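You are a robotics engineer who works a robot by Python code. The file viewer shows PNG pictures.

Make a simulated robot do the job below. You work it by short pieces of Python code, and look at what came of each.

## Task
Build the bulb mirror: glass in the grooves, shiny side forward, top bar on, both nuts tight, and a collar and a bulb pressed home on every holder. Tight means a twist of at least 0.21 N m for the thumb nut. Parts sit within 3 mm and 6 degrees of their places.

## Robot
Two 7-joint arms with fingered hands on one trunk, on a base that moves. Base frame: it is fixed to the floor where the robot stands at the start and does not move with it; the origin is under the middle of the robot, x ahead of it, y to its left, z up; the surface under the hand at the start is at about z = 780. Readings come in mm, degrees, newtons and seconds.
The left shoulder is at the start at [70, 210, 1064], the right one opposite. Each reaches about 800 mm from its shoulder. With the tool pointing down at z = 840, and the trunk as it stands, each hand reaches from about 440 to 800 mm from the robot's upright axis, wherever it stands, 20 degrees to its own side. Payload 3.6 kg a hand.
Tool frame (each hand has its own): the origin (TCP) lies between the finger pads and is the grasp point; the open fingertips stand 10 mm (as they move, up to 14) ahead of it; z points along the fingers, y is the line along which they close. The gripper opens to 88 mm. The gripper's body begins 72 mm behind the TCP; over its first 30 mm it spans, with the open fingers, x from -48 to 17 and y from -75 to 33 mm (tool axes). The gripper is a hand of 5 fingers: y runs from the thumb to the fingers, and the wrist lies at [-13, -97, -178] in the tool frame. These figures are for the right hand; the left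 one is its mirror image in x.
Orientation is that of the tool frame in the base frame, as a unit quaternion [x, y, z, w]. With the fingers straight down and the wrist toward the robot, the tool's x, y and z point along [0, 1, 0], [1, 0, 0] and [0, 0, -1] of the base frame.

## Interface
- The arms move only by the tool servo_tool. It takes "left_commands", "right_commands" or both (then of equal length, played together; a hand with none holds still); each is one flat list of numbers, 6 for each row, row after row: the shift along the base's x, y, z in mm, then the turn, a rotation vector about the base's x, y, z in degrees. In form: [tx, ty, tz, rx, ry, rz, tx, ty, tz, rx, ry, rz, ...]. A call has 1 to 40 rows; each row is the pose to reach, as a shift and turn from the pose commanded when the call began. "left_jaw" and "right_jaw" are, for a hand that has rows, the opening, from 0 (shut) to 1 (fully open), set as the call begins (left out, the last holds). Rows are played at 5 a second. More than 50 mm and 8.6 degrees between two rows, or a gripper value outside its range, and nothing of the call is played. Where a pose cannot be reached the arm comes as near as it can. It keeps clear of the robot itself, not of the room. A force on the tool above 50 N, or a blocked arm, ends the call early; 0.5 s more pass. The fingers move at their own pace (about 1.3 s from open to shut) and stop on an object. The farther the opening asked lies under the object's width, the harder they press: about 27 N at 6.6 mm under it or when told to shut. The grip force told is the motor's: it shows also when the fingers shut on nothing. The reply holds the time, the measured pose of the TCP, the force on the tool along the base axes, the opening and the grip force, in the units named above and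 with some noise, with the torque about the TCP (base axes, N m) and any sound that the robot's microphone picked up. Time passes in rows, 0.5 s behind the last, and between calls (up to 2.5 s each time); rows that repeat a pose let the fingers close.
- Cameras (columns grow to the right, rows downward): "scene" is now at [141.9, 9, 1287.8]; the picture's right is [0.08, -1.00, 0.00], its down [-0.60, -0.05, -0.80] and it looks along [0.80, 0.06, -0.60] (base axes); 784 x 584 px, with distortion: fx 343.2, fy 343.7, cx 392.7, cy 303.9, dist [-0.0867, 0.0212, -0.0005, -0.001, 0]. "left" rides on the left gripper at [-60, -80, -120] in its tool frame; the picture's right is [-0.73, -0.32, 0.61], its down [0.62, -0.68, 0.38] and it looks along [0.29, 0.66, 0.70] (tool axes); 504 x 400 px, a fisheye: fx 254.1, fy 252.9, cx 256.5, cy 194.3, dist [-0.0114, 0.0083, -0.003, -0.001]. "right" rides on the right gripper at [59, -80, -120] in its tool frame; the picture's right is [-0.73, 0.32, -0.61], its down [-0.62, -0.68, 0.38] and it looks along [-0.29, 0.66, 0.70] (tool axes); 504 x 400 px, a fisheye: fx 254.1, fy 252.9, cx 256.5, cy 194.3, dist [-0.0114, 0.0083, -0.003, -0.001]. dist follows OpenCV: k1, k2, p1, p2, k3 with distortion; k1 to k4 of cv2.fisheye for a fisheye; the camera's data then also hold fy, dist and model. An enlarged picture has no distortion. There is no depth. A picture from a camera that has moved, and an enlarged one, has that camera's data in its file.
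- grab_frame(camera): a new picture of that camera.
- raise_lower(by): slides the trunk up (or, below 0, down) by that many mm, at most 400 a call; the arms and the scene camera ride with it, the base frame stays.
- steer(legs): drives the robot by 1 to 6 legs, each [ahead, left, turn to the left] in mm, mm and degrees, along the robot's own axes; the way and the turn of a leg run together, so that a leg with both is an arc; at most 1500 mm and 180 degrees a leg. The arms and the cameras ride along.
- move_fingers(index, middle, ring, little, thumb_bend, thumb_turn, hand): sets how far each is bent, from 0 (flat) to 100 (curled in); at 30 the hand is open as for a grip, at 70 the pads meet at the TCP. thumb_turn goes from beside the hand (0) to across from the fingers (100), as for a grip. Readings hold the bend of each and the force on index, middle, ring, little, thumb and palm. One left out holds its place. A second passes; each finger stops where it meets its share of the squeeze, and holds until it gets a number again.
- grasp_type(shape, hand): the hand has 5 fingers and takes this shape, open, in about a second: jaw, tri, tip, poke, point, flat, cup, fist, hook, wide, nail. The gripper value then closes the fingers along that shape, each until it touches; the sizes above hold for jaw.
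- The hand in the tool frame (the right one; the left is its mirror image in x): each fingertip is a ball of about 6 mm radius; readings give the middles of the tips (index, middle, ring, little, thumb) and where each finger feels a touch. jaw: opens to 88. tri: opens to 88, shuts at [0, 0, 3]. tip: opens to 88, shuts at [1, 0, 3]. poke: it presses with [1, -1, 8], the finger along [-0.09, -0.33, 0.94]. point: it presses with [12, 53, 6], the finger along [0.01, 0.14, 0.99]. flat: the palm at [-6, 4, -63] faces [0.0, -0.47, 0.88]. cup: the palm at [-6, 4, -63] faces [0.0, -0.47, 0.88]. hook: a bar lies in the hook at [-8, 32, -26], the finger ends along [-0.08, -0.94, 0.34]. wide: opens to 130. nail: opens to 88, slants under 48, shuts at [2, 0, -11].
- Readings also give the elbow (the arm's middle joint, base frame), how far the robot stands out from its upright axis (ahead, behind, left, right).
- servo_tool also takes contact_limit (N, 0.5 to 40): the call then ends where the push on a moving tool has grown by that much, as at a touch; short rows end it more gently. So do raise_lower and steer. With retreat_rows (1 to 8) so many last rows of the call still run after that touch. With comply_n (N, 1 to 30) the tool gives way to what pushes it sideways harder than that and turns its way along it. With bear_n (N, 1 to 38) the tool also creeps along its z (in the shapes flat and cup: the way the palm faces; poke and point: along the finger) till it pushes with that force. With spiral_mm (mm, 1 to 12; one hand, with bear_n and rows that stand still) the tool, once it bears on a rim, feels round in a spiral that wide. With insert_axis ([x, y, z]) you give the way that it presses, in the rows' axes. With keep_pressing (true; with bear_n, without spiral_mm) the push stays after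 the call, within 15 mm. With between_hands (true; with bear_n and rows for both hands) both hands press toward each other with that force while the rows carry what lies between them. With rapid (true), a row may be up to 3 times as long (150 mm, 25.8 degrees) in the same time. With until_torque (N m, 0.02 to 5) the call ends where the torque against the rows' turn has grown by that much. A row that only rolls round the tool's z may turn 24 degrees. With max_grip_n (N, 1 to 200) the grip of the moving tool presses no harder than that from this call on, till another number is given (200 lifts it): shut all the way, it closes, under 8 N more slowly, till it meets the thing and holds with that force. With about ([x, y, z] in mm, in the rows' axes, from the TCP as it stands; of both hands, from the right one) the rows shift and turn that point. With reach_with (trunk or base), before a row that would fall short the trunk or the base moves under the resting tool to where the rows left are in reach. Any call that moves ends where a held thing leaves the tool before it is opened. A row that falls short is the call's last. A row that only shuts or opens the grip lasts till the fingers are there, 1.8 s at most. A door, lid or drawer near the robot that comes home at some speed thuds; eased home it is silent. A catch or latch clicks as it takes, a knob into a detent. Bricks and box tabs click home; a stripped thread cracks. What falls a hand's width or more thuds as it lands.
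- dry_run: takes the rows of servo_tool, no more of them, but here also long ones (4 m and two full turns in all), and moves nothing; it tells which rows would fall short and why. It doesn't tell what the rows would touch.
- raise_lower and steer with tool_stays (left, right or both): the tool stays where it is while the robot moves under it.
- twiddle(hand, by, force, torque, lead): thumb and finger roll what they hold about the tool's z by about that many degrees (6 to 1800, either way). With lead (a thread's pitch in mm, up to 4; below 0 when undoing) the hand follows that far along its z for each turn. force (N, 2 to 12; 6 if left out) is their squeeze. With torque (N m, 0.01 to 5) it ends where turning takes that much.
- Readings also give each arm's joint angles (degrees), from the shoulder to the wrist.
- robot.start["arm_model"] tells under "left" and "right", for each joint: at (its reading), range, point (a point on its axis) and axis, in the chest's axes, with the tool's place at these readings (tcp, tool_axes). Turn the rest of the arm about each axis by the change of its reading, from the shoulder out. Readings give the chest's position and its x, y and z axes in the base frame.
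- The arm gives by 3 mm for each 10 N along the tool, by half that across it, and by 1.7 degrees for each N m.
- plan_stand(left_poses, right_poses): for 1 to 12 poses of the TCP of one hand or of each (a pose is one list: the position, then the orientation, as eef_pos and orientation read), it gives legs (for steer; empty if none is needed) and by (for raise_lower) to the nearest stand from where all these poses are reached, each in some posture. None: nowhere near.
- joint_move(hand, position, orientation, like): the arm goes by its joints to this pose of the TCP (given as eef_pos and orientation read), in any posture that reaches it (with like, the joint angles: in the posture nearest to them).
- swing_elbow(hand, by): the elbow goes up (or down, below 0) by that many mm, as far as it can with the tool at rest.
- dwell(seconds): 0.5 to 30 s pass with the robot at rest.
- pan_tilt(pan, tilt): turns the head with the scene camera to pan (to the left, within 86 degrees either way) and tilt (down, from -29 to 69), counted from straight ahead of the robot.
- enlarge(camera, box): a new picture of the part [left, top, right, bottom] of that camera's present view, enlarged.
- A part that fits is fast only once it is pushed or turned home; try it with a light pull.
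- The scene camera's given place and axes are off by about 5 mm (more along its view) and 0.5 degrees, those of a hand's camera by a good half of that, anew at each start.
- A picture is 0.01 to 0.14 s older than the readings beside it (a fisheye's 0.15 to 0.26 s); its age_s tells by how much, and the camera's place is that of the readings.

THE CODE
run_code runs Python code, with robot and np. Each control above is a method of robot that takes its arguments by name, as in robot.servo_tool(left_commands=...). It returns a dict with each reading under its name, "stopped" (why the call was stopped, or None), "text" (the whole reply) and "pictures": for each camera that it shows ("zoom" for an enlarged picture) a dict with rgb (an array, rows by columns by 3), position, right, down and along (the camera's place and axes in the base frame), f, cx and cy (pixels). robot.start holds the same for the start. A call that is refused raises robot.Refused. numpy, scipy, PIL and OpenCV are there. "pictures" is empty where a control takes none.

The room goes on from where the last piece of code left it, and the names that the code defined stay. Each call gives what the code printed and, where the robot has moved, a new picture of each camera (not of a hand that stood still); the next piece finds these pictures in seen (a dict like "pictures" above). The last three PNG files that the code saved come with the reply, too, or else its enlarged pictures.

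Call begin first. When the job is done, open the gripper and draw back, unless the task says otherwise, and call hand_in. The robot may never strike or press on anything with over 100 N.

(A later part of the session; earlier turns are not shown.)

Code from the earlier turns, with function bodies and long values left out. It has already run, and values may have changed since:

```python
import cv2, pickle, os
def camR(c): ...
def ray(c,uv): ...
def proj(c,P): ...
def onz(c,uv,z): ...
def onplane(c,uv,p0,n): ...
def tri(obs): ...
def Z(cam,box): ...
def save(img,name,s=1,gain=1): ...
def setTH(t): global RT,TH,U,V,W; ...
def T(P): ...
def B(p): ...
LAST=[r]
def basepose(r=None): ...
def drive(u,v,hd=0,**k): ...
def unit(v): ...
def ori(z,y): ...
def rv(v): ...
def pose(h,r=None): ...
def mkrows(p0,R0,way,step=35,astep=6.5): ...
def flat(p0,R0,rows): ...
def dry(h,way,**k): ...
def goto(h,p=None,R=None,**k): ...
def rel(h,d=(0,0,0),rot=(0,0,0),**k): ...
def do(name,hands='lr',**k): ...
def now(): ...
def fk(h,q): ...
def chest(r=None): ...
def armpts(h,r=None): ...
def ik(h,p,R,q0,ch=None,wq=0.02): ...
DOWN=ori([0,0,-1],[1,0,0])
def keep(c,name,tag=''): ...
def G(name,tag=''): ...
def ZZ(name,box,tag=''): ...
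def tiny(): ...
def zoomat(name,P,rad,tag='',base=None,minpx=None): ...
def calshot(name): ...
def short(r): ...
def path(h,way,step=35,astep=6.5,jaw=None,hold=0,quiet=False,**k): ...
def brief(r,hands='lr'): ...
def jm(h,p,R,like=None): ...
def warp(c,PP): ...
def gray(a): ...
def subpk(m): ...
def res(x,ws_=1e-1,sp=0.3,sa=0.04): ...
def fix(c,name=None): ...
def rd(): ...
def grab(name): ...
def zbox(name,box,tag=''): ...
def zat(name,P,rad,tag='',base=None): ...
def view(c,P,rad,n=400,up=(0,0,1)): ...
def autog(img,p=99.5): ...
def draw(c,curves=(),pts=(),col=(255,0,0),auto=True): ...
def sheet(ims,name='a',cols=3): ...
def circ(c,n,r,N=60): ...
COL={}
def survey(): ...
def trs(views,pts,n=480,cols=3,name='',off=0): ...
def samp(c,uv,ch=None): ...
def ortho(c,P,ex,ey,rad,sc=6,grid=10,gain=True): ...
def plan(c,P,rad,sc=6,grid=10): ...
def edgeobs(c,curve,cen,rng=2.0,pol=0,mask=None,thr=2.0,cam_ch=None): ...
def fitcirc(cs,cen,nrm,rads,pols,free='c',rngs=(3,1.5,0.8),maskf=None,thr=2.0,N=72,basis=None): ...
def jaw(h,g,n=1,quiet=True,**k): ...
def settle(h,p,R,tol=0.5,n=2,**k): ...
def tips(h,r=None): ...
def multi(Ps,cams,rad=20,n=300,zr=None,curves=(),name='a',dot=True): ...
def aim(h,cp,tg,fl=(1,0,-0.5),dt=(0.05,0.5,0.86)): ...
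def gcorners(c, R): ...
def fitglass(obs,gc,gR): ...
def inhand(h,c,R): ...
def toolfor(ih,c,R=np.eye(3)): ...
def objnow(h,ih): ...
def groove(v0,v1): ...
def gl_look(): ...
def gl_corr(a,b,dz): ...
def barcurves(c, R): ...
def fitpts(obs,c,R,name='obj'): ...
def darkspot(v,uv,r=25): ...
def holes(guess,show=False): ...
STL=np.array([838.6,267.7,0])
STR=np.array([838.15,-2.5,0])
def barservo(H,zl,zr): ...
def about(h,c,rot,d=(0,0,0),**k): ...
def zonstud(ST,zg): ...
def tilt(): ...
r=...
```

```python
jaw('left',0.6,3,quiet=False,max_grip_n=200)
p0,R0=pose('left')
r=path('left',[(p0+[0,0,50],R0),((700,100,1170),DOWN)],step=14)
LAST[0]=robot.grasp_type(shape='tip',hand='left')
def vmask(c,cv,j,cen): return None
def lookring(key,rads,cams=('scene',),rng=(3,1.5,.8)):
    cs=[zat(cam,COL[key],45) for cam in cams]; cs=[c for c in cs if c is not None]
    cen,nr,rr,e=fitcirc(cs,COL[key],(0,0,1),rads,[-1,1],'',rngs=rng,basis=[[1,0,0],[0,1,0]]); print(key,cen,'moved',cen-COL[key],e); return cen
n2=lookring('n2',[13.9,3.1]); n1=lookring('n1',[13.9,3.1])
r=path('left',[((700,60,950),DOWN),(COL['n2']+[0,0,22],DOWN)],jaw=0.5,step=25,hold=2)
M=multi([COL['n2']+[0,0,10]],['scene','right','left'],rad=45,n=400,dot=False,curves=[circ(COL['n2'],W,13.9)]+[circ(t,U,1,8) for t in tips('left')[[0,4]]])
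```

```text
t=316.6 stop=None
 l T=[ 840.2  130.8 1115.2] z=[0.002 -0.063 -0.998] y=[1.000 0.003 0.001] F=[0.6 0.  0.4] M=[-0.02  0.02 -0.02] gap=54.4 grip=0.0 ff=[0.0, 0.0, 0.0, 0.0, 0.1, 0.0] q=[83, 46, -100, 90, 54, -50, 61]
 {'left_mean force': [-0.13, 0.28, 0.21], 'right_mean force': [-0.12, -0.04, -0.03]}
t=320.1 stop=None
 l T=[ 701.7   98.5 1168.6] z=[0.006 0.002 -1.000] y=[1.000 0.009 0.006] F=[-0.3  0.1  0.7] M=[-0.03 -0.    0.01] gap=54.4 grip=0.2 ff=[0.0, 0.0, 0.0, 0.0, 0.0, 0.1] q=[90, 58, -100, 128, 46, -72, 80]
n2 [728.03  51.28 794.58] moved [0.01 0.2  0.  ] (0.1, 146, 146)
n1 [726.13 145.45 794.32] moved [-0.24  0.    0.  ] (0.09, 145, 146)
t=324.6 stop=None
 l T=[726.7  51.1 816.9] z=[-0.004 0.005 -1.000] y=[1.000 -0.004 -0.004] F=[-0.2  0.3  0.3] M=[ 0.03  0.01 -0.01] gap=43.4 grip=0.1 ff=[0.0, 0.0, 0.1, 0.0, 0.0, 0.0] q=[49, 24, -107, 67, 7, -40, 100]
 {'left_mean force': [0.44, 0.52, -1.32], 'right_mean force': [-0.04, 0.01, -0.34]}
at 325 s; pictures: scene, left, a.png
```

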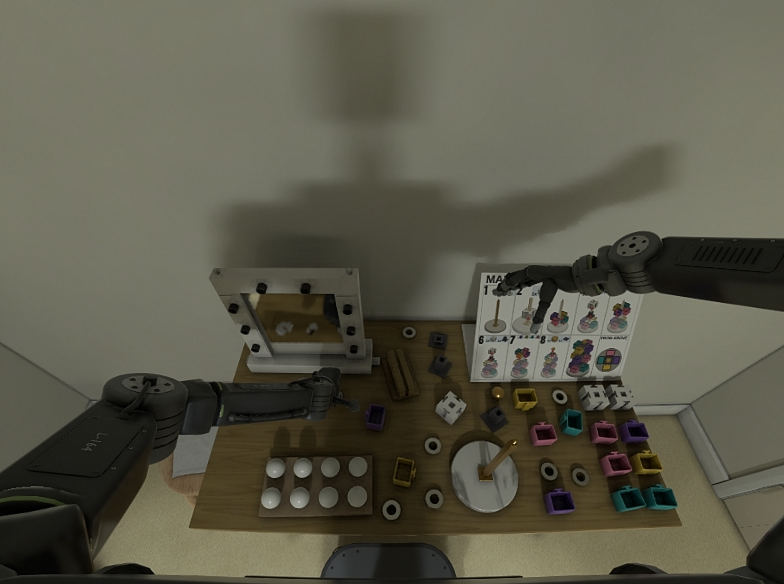

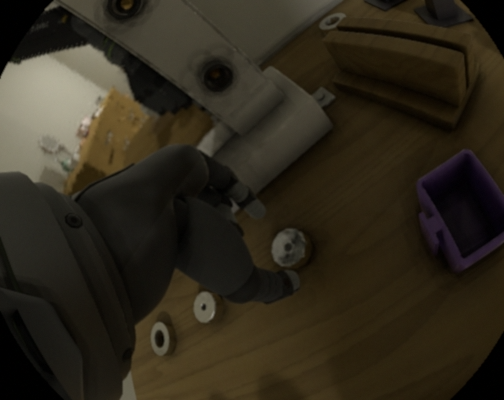

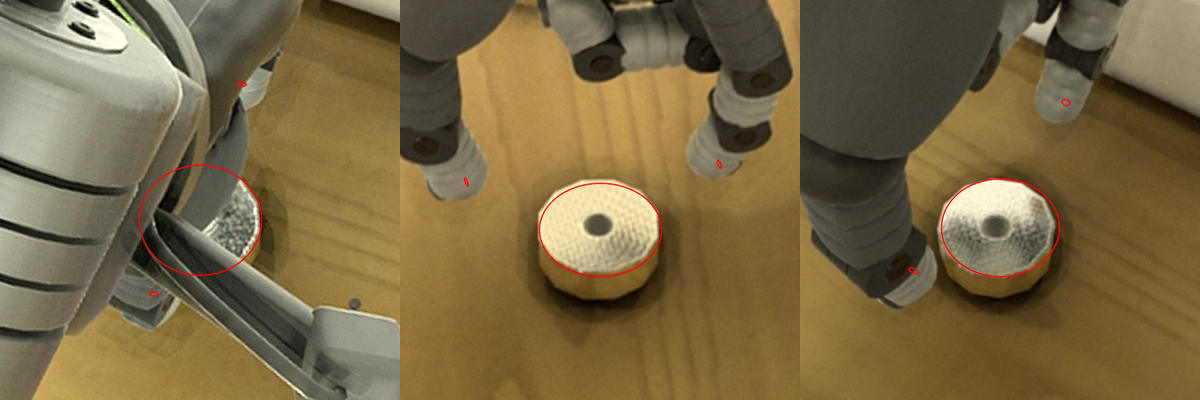

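```python
tg=np.array([728,51.4,792.3])
r=goto('left',tg+[0,0,5],DOWN,step=4,hold=2,contact_limit=4)
r=goto('left',tg,DOWN,step=1,hold=2,contact_limit=3)
r=jaw('left',0.0,5,quiet=False,max_grip_n=9); print(r['left_fingertips'])
r=rel('left',(0,0,30),step=4,hold=2)
p,R=pose('left'); g=p+[0,0,2.3]
M=multi([g],['scene','right','left'],rad=35,n=400,dot=False,curves=[circ(g,W,13.9)])
```

```text
t=326.2 stop=None
 l T=[726.5  52.7 798.4] z=[-0.005 -0.004 -1.000] y=[1.000 -0.003 -0.005] F=[ 0.6 -0.5  0.5] M=[-0.02  0.01 -0.02] gap=43.4 grip=0.1 ff=[0.0, 0.1, 0.1, 0.1, 0.0, 0.1] q=[48, 22, -108, 61, 6, -37, 102]
 {'left_mean force': [-0.04, 0.31, -0.11], 'right_mean force': [-0.16, -0.08, -0.22]}
t=328.2 stop=None
 l T=[728.1  51.  792.6] z=[0.005 -0.004 -1.000] y=[1.000 -0.003 0.005] F=[0.8 0.5 1.1] M=[-0.02 -0.02  0.05] gap=43.4 grip=0.1 ff=[0.0, 0.0, 0.0, 0.0, 0.0, 0.0] q=[47, 20, -108, 59, 5, -36, 103]
 {'left_mean force': [0.13, 0.1, 0.3], 'right_mean force': [0.4, 0.16, -0.45]}
t=330.5 stop=None
 l T=[728.2  50.9 792.5] z=[0.004 -0.005 -1.000] y=[1.000 -0.004 0.004] F=[ 0.3  0.1 -0.1] M=[-0.01 -0.01 -0.03] gap=23.2 grip=9.0 ff=[8.5, 0.0, 0.0, 0.0, 8.5, 0.1] q=[47, 20, -108, 59, 5, -36, 103]
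 {'left_mean force': [-0.06, -0.02, -0.05], 'left_touch': [[0.3, 11.8, 3.0], None, None, None, [-1.2, -14.9, 2.2]], 'right_mean force': [-0.08, 0.06, -0.03]}
[[-0.2, 16.2, 3.5], [6.3, -2.7, -47.3], [20.9, -6.6, -52.8], [32.0, -6.0, -57.8], [-0.2, -19.1, 1.9]]
t=332.6 stop=None
 l T=[727.7  50.8 823.2] z=[0.005 -0.004 -1.000] y=[1.000 -0.003 0.005] F=[ 0.5  0.4 -0.4] M=[-0.02 -0.02  0.  ] gap=23.2 grip=8.9 ff=[8.6, 0.1, 0.0, 0.1, 8.5, 0.1] q=[50, 25, -107, 69, 7, -41, 100]
 {'left_mean force': [0.17, -0.43, -0.48], 'left_touch': [[0.8, 12.0, 2.5], None, None, None, [0.0, -15.3, 2.0]], 'right_mean force': [-0.2, 0.15, -0.22]}
at 333 s; pictures: scene, left, a.png
```

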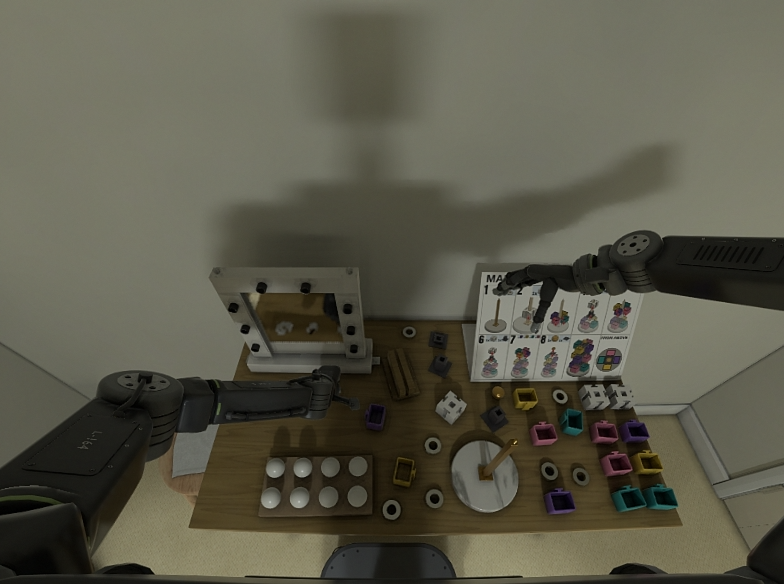

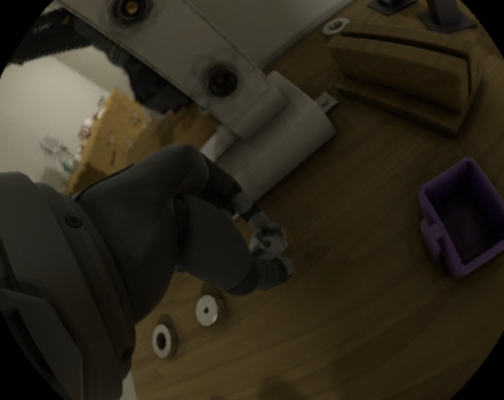

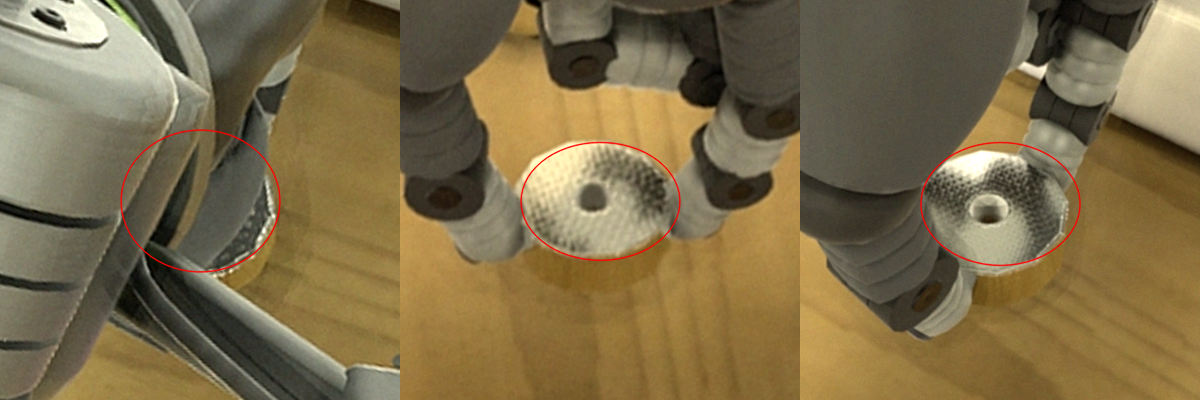

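```python
tg=STR+[1.7,0,1158]
r=path('left',[((720,40,1000),DOWN),((740,0,1190),DOWN),(tg+[0,0,20],DOWN)],step=20,quiet=True)
r=goto('left',tg,DOWN,step=3,hold=3)
LAST[0]=robot.dwell(seconds=1)
p,R=pose('left'); g=p+R@[0,-1.7,-2.3]
M=multi([g-[0,0,12]],['scene','right','left'],rad=30,n=480,dot=False,curves=[circ(g,W,13.9),[STR+[0,0,1120],STR+[0,0,1170]]])
```

```text
t=340.8 stop=None
 l T=[ 839.8   -1.4 1159.9] z=[-0.000 -0.003 -1.000] y=[1.000 -0.001 -0.000] F=[-0.4  0.3 -1. ] M=[ 0.   -0.06 -0.01] gap=22.3 grip=9.0 ff=[8.5, 0.1, 0.0, 0.0, 8.5, 0.0] q=[94, 27, -108, 89, 57, -60, 76]
 {'left_mean force': [0.18, -0.18, -0.55], 'left_touch': [[-0.5, 13.7, 3.0], None, None, None, [0.6, -14.2, 1.5]], 'right_mean force': [-0.27, 0.14, -0.03]}
at 342 s; pictures: scene, left, a.png
```

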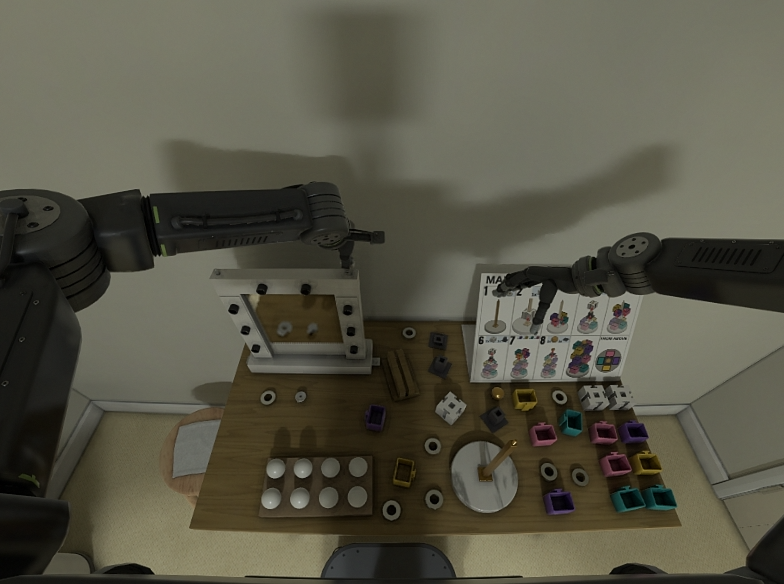

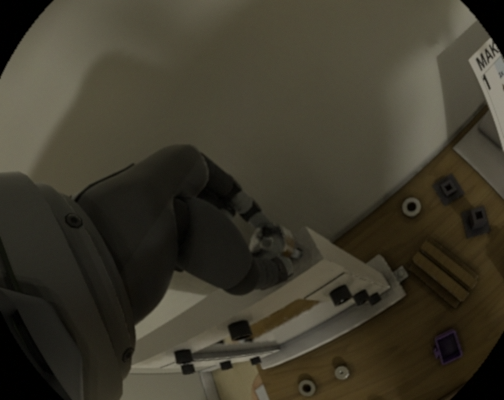

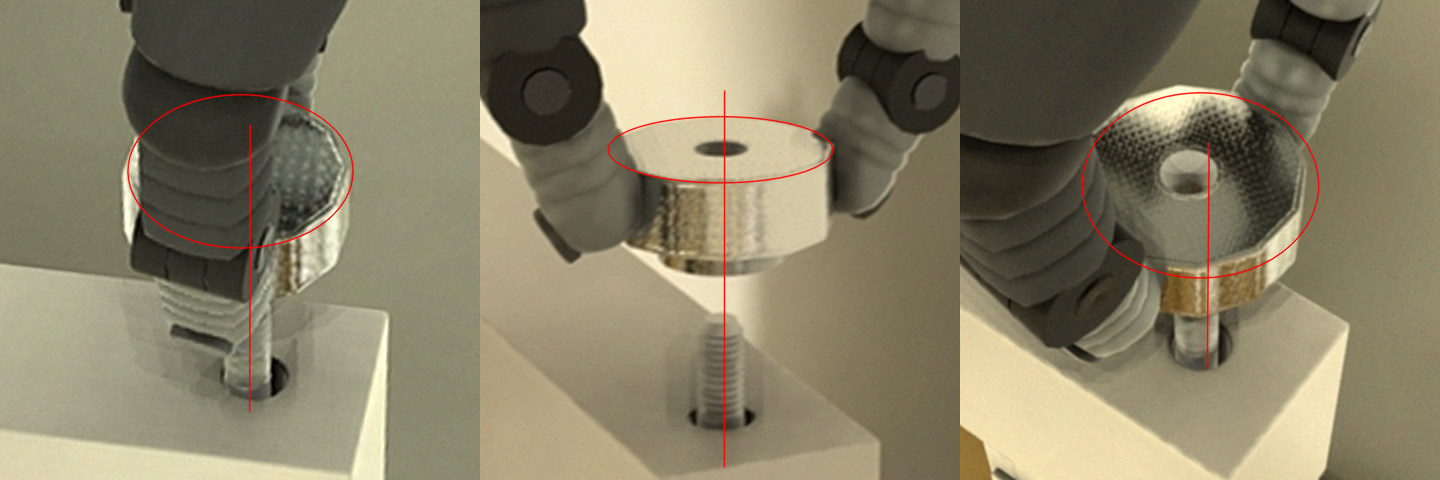

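```python
def hoff(views,dpx):
    "horizontal offset (mm) that explains picture offsets dpx (target minus held) along each view's right axis"
    A=np.array([v['right'][:2] for v in views]); mm=np.array([np.linalg.norm(v['P']-v['position'])/v['f'] for v in views])
    x=np.linalg.lstsq(A,np.array(dpx)*mm,rcond=None)[0]; print('offset',x,'res',A@x-np.array(dpx)*mm); return np.r_[x,0]
for v in M[0]: v['P']=g-[0,0,12]
d=hoff(M[0],[247-235.5,721-721,1197-1189])
r=rel('left',d+[0,0,-4],step=0.7,hold=3)
def nutlook(ST):
    LAST[0]=robot.dwell(seconds=0.5)
    P=ST+[0,0,1143]; M=multi([P],['scene','right','left'],rad=25,n=480,dot=False,curves=[[ST+[0,0,1120],ST+[0,0,1170]]])
    for v in M[0]: v['P']=P
    return M
M=nutlook(STR)
```

```text
offset [-0.69 -1.63] res [ 0.05  0.04 -0.08]
t=344.0 stop=None
 l T=[ 837.8   -2.8 1154.6] z=[-0.000 -0.003 -1.000] y=[1.000 -0.001 -0.000] F=[ 0.6  0.1 -0.2] M=[-0.02 -0.    0.02] gap=20.7 grip=8.7 ff=[8.1, 0.1, 0.0, 0.0, 8.2, 0.0] q=[94, 27, -108, 89, 56, -60, 76]
 {'left_mean force': [0.02, 0.0, -0.86], 'left_touch': [[0.3, 13.3, 3.1], None, None, None, [-0.1, -14.1, 1.6]], 'right_mean force': [-0.29, -0.17, 0.12]}
at 344 s; pictures: scene, left, a.png
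```

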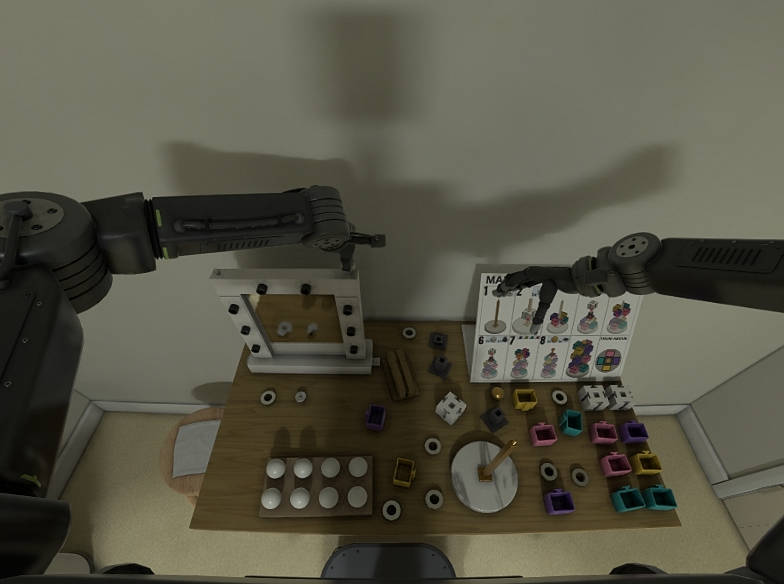

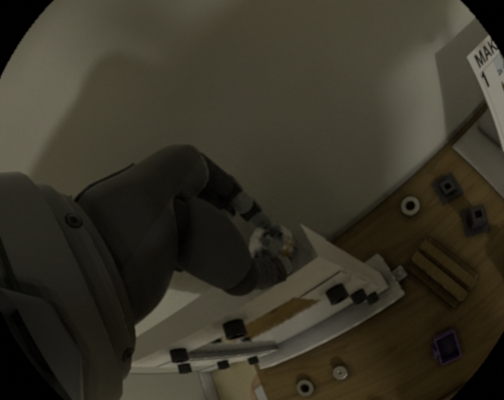

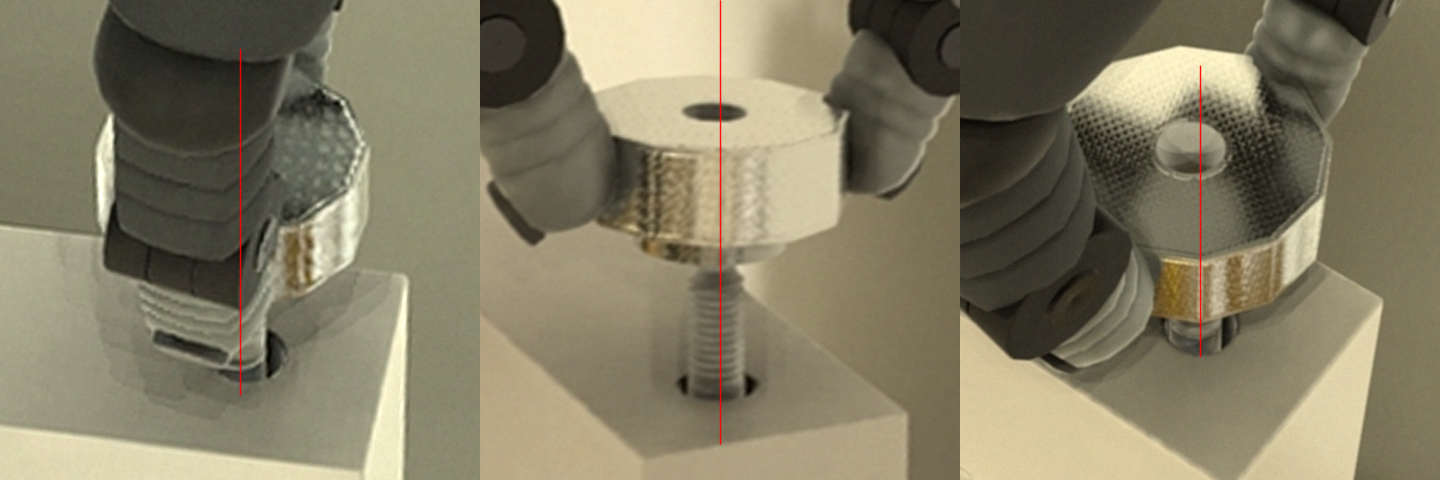

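```python
r=rel('left',(0,-0.3,-10),step=0.5,hold=2,contact_limit=2.5)
M=nutlook(STR); brief(LAST[0],'l');
```

```text
t=349.2 stop=None
 l T=[ 837.8   -3.1 1144.8] z=[0.000 0.000 -1.000] y=[1.000 -0.001 0.000] F=[-0.6  1.4 -0.7] M=[-0.03 -0.01  0.  ] gap=20.5 grip=8.8 ff=[8.1, 0.0, 0.0, 0.1, 8.0, 0.0] q=[93, 26, -108, 88, 55, -59, 77]
 {'left_mean force': [-0.01, 0.05, -0.18], 'left_touch': [[-0.1, 13.5, 4.3], None, None, None, [0.3, -14.0, 1.8]], 'right_mean force': [0.67, -0.42, -0.02]}
t=349.7 stop=None
 l T=[ 837.7   -3.  1144.9] z=[-0.000 -0.003 -1.000] y=[1.000 -0.001 -0.000] F=[ 0.7  0.2 -0.7] M=[0.03 0.01 0.02] gap=20.5 grip=9.2 ff=[8.3, 0.0, 0.1, 0.0, 8.0, 0.0] q=[93, 26, -108, 88, 55, -59, 77]
 {'left_mean force': [0.17, 0.6, -0.61], 'left_touch': [[0.2, 13.0, 4.1], None, None, None, [-0.4, -13.7, 2.2]], 'right_mean force': [0.04, 0.05, 0.3]}
at 350 s; pictures: scene, left, a.png
```

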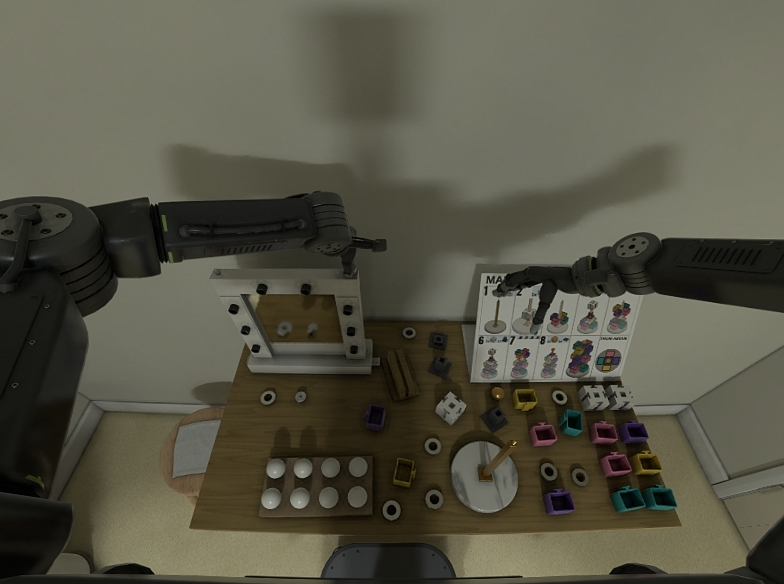

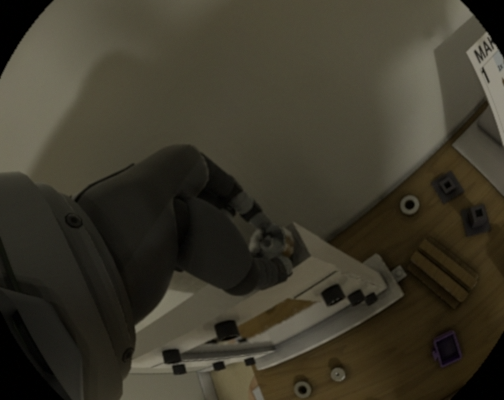

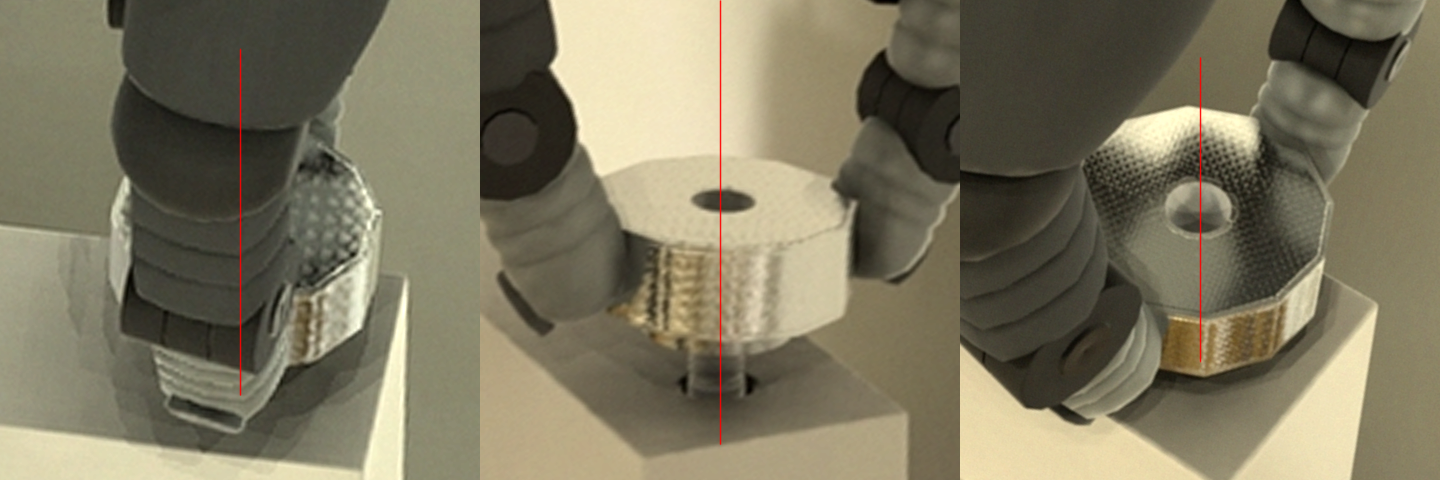

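```python
r=rel('left',(0,0.3,-9),step=0.4,hold=2,contact_limit=2.5)
M=nutlook(STR); brief(LAST[0],'l');
```

```text
t=352.6 stop=stopped in row 12 (left hand): the force on the tool changed by as much as was asked; the commanded pose now lies on the row's line, as far along as the tool got
 l T=[ 838.5   -3.9 1143.4] z=[0.001 -0.002 -1.000] y=[1.000 -0.006 0.001] F=[-0.8  1.   0.8] M=[-0.01  0.   -0.03] gap=20.5 grip=9.2 ff=[8.1, 0.0, 0.0, 0.1, 8.6, 0.0] q=[92, 26, -108, 88, 55, -59, 77]
 {'left_touch': [[-0.4, 13.3, 3.6], None, None, None, [0.6, -14.6, 2.3]], 'stopped in row 12 (left hand)': "the force on the tool changed by as much as was asked; the commanded pose now lies on the row's line, as far along as the tool got"}
t=353.1 stop=None
 l T=[ 838.4   -4.2 1143.2] z=[0.003 -0.000 -1.000] y=[1.000 -0.001 0.003] F=[0.6 1.5 1.2] M=[-0.03 -0.05  0.02] gap=20.5 grip=9.5 ff=[8.6, 0.0, 0.0, 0.1, 8.1, 0.0] q=[92, 26, -108, 88, 54, -59, 77]
 {'left_mean force': [-0.23, 0.52, 0.36], 'left_touch': [[-0.1, 12.8, 3.8], None, None, None, [-0.4, -14.5, 1.8]], 'right_mean force': [0.14, -0.06, -0.25]}
at 353 s; pictures: scene, a.png
```

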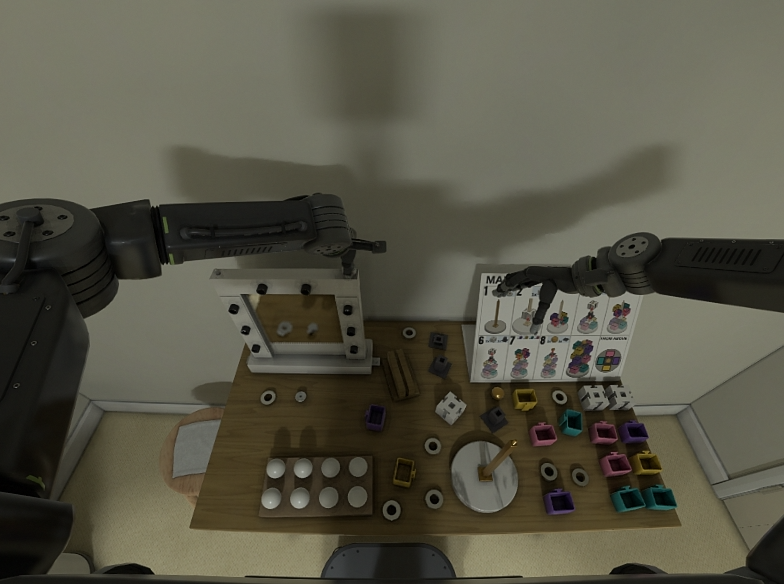

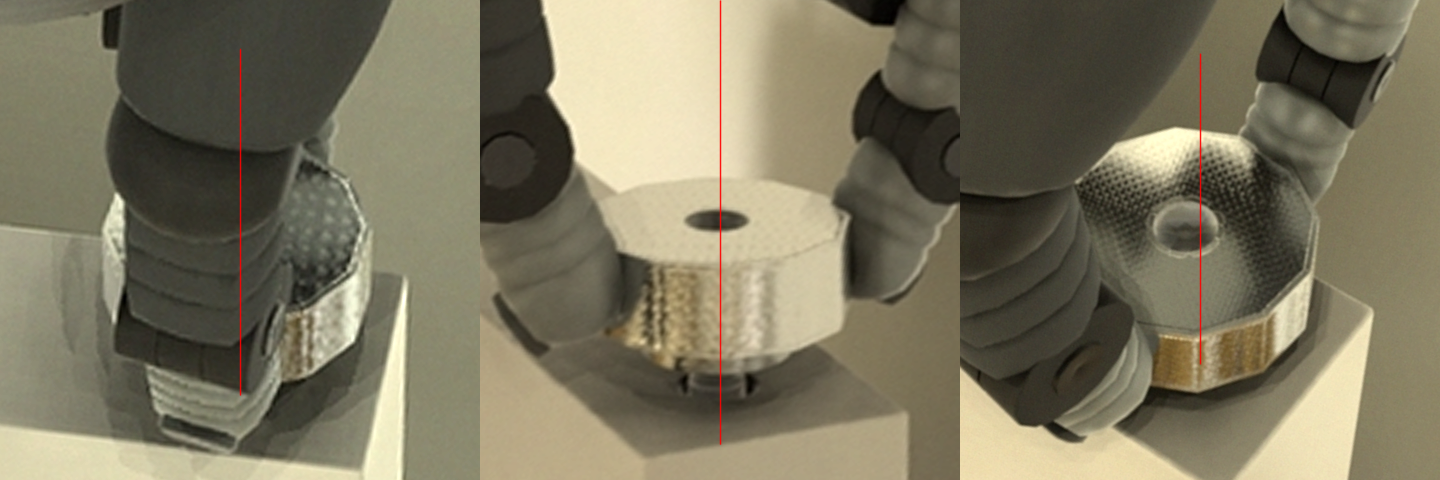

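```python
r=robot.twiddle(hand='left',by=360,lead=1.0,torque=0.15); brief(r,'l')
M=nutlook(STR)
```

```text
t=375.5 stop=None
 l T=[ 836.2   -3.7 1142.4] z=[0.001 -0.002 -1.000] y=[1.000 -0.001 0.001] F=[-0.3  0.5 -0.3] M=[-0.03  0.03 -0.01] gap=29.2 grip=0.0 ff=[0.0, 0.0, 0.0, 0.0, 0.0, 0.0] q=[92, 26, -108, 88, 54, -59, 77]
 {'fingers rolled': 360.0, 'strokes': 11}
at 376 s; pictures: scene, left, a.png
```

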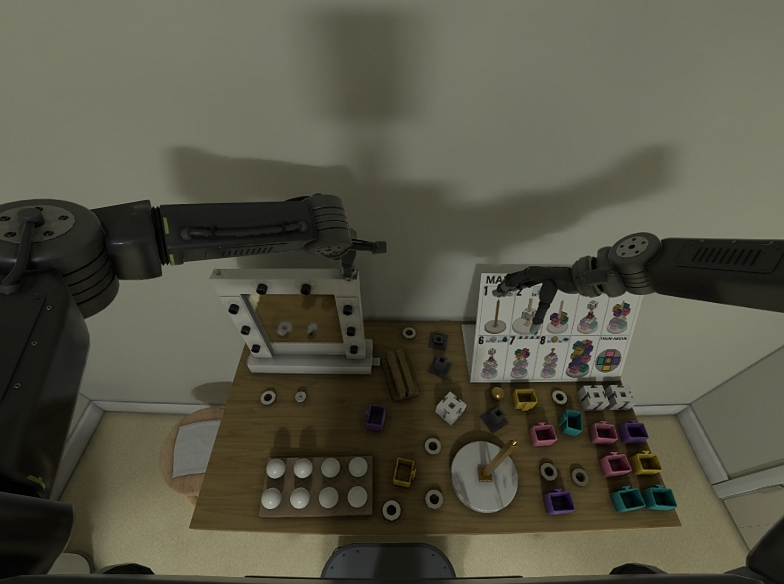

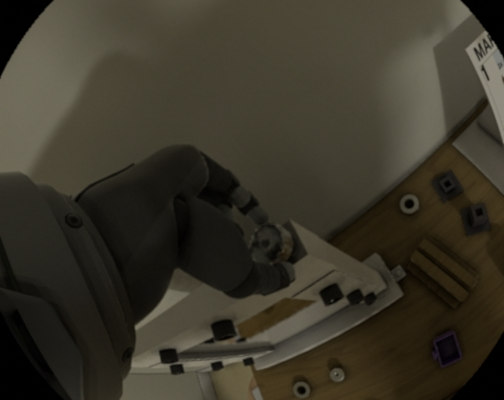

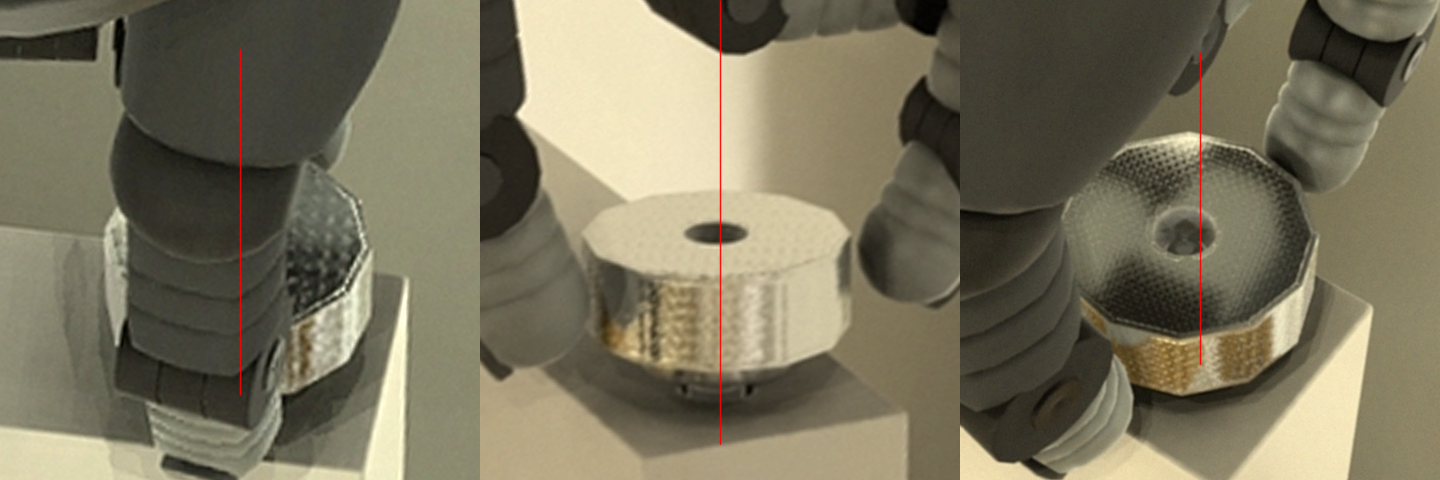

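```python
r=robot.twiddle(hand='left',by=900,lead=1.1,torque=0.15); brief(r,'l')
M=nutlook(STR); print(r['text'][-600:])
```

```text
t=431.8 stop=None
 l T=[ 837.6   -4.1 1139.2] z=[0.000 0.000 -1.000] y=[1.000 -0.001 0.000] F=[ 0.1 -0.4  0.2] M=[0.02 0.   0.01] gap=31.7 grip=0.1 ff=[0.1, 0.0, 0.1, 0.0, 0.0, 0.0] q=[92, 26, -108, 88, 54, -59, 77]
 {'left_mean force': [-0.29, -0.4, -0.04], 'right_mean force': [0.04, 0.02, -0.03], 'fingers rolled': 898.0, 'strokes': 27}
, 97.0]
right_finger forces: [0.0, 0.0, 0.0, 0.1, 0.0, 0.0]
right_fingertips: [[4.9, 49.5, 2.1], [-8.6, 50.2, 2.9], [-22.8, 50.6, -0.3], [-36.0, 48.0, -16.3], [0.9, -49.9, 1.2]]
right_joint angles: [-66.7, 124.5, 35.2, 94.5, 164.7, -29.2, -34.5]
right_elbow: [616.5, -363.1, 1457.8]
trunk travel left (down, up): [-939.0, 1.0]
robot x, y, heading: [239.6, -10.7, 18.0]
stands out: [660.0, 267.0, 393.0, 530.0]
chest position: [239.3, -10.8, 1403.2]
chest axes: [[0.9504, 0.3111, -0.0033], [-0.3111, 0.9504, 0.0009], [0.0034, 0.0002, 1.0]]
head pan, tilt: [0.0, 50.1]
fingers rolled: 898.0
strokes: 27
at 432 s; pictures: scene, a.png
```

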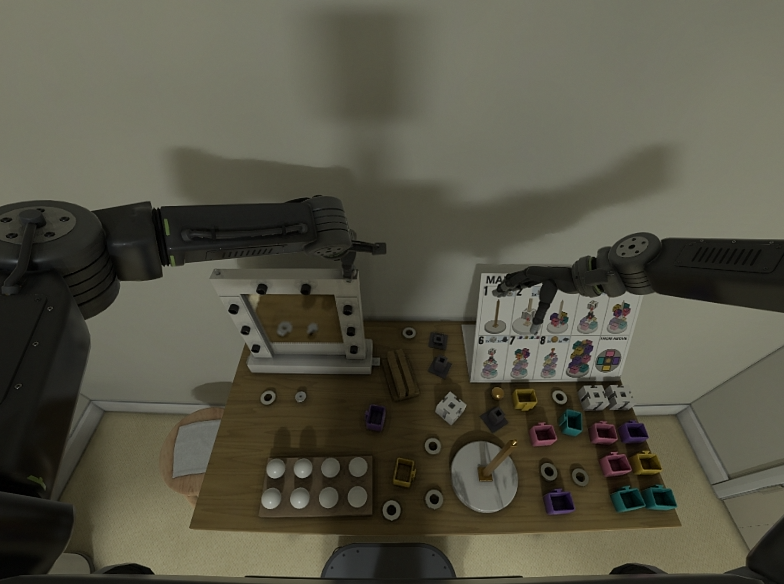

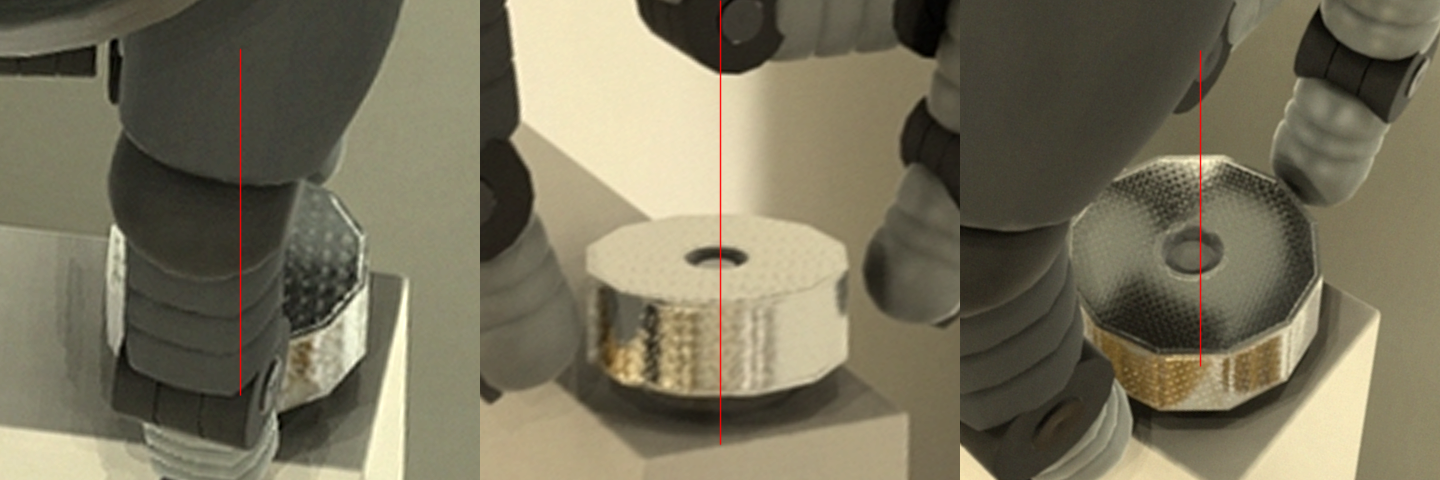

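```python
r=robot.twiddle(hand='left',by=950,lead=1.0,torque=0.15); brief(r,'l')
M=nutlook(STR)
```

```text
t=494.1 stop=None
 l T=[ 837.3   -5.  1137.3] z=[0.003 -0.000 -1.000] y=[1.000 -0.001 0.003] F=[ 0.3 -0.4  0.9] M=[-0.01 -0.01 -0.02] gap=23.2 grip=0.1 ff=[0.0, 0.1, 0.0, 0.1, 0.0, 0.0] q=[92, 26, -108, 88, 54, -59, 77]
 {'left_mean force': [-0.14, -0.1, 0.07], 'right_mean force': [0.01, 0.03, 0.13], 'fingers rolled': 923.0, 'strokes': 30}
at 495 s; pictures: scene, a.png
```

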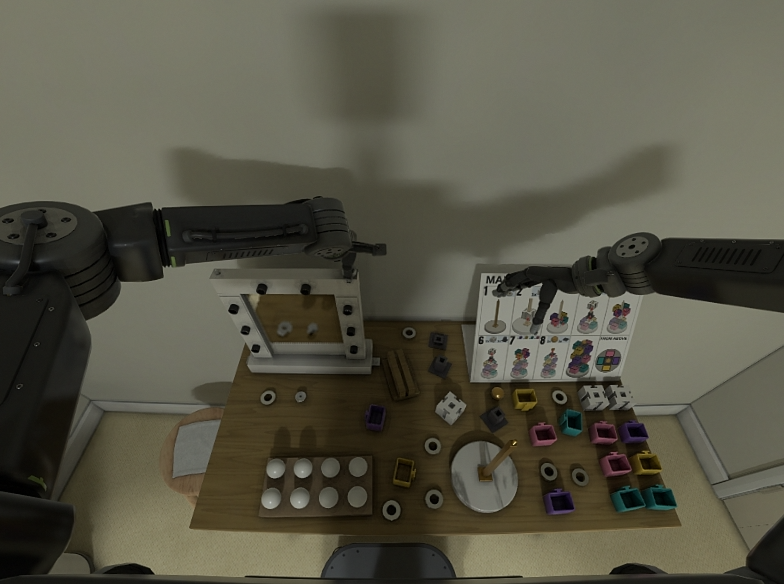

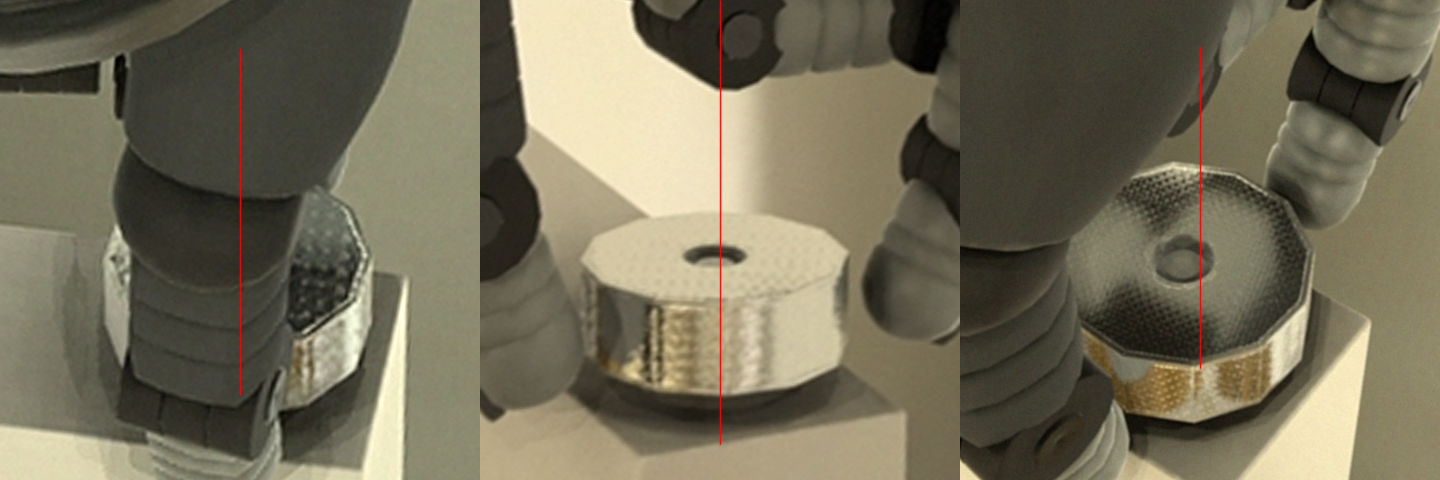

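```python
r=goto('left',STR+[0,0,1139.3],DOWN,step=1,jaw=0.42,hold=3,max_grip_n=200)
r=jaw('left',0.0,5,quiet=False,max_grip_n=24)
M0=nutlook(STR); save(autog(M0[0][1]['rgb']),'b',0.6)
for i in range(8):
    r=rel('left',(0,0,0),(0,0,-3),astep=1,hold=2,quiet=True)
    print(i,T(r['left_ft_torque']),T(r['left_mean force']),r.get('left_touch'),r['left_finger forces'],r['stopped'])
    if T(r['left_ft_torque'])[2]>0.24 or r['stopped']: break
M=nutlook(STR)
```

```text
t=496.1 stop=None
 l T=[ 839.4   -1.6 1140. ] z=[0.001 -0.002 -1.000] y=[1.000 -0.001 0.001] F=[0.4 0.1 0.4] M=[ 0.01  0.01 -0.03] gap=33.9 grip=0.1 ff=[0.0, 0.0, 0.0, 0.1, 0.0, 0.1] q=[92, 26, -108, 88, 54, -59, 77]
 {'left_mean force': [-0.16, 0.14, -0.15], 'right_mean force': [0.03, 0.07, -0.27]}
t=498.1 stop=None
 l T=[ 839.2   -1.8 1139.5] z=[-0.000 -0.003 -1.000] y=[1.000 -0.001 -0.000] F=[-0.2 -0.7 -0.9] M=[ 0.01 -0.03  0.01] gap=19.1 grip=24.1 ff=[21.7, 0.0, 0.0, 0.1, 23.1, 0.0] q=[92, 26, -108, 88, 54, -59, 77]
 {'left_mean force': [-0.82, -0.34, -0.13], 'left_touch': [[0.5, 13.5, 3.1], None, None, None, [0.5, -13.6, 1.6]], 'right_mean force': [0.13, -0.14, -0.01]}
0 [-0.01 -0.04  0.  ] [-1.46 -1.3   0.36] [[0.1, 13.0, 2.4], None, None, None, [-0.4, -13.9, 1.7]] [22.7, 0.0, 0.1, 0.1, 23.8, 0.1] None
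1 [-0.01  0.01  0.04] [-1.62  0.25  0.22] [[-0.7, 13.0, 3.3], None, None, None, [-1.6, -14.6, 2.1]] [22.1, 0.0, 0.0, 0.1, 23.8, 0.0] None
2 [-0.03 -0.01  0.06] [-2.61  0.48  0.14] [[0.7, 13.8, 3.0], None, None, None, [-0.7, -14.0, 1.8]] [21.3, 0.0, 0.1, 0.1, 24.4, 0.1] None
3 [0.02 0.   0.16] [-2.36 -0.04 -0.27] [[-1.1, 13.3, 2.4], None, None, None, [-1.8, -14.1, 2.1]] [21.8, 0.1, 0.1, 0.0, 24.4, 0.0] None
4 [-0.04  0.03  0.17] [-3.65  0.41  0.37] [[-1.2, 12.3, 2.7], None, None, None, [-0.7, -14.9, 3.9]] [21.2, 0.1, 0.0, 0.1, 23.6, 0.1] None
5 [0.03 0.   0.17] [-2.29 -0.11  0.09] [[-0.6, 11.8, 2.8], None, None, None, [-0.8, -15.4, 2.6]] [21.3, 0.1, 0.1, 0.0, 23.8, 0.0] None
6 [ 0.01 -0.    0.19] [-1.81 -1.54  0.81] [[-0.7, 12.0, 2.6], None, None, None, [-0.2, -15.4, 3.3]] [22.6, 0.0, 0.1, 0.0, 23.6, 0.0] None
7 [ 0.02 -0.02  0.19] [-1.51 -1.54 -0.36] [[-1.2, 12.8, 2.8], None, None, None, [-0.8, -15.7, 3.6]] [22.8, 0.0, 0.1, 0.1, 23.5, 0.0] None
at 509 s; pictures: scene, left, b.png, a.png
```

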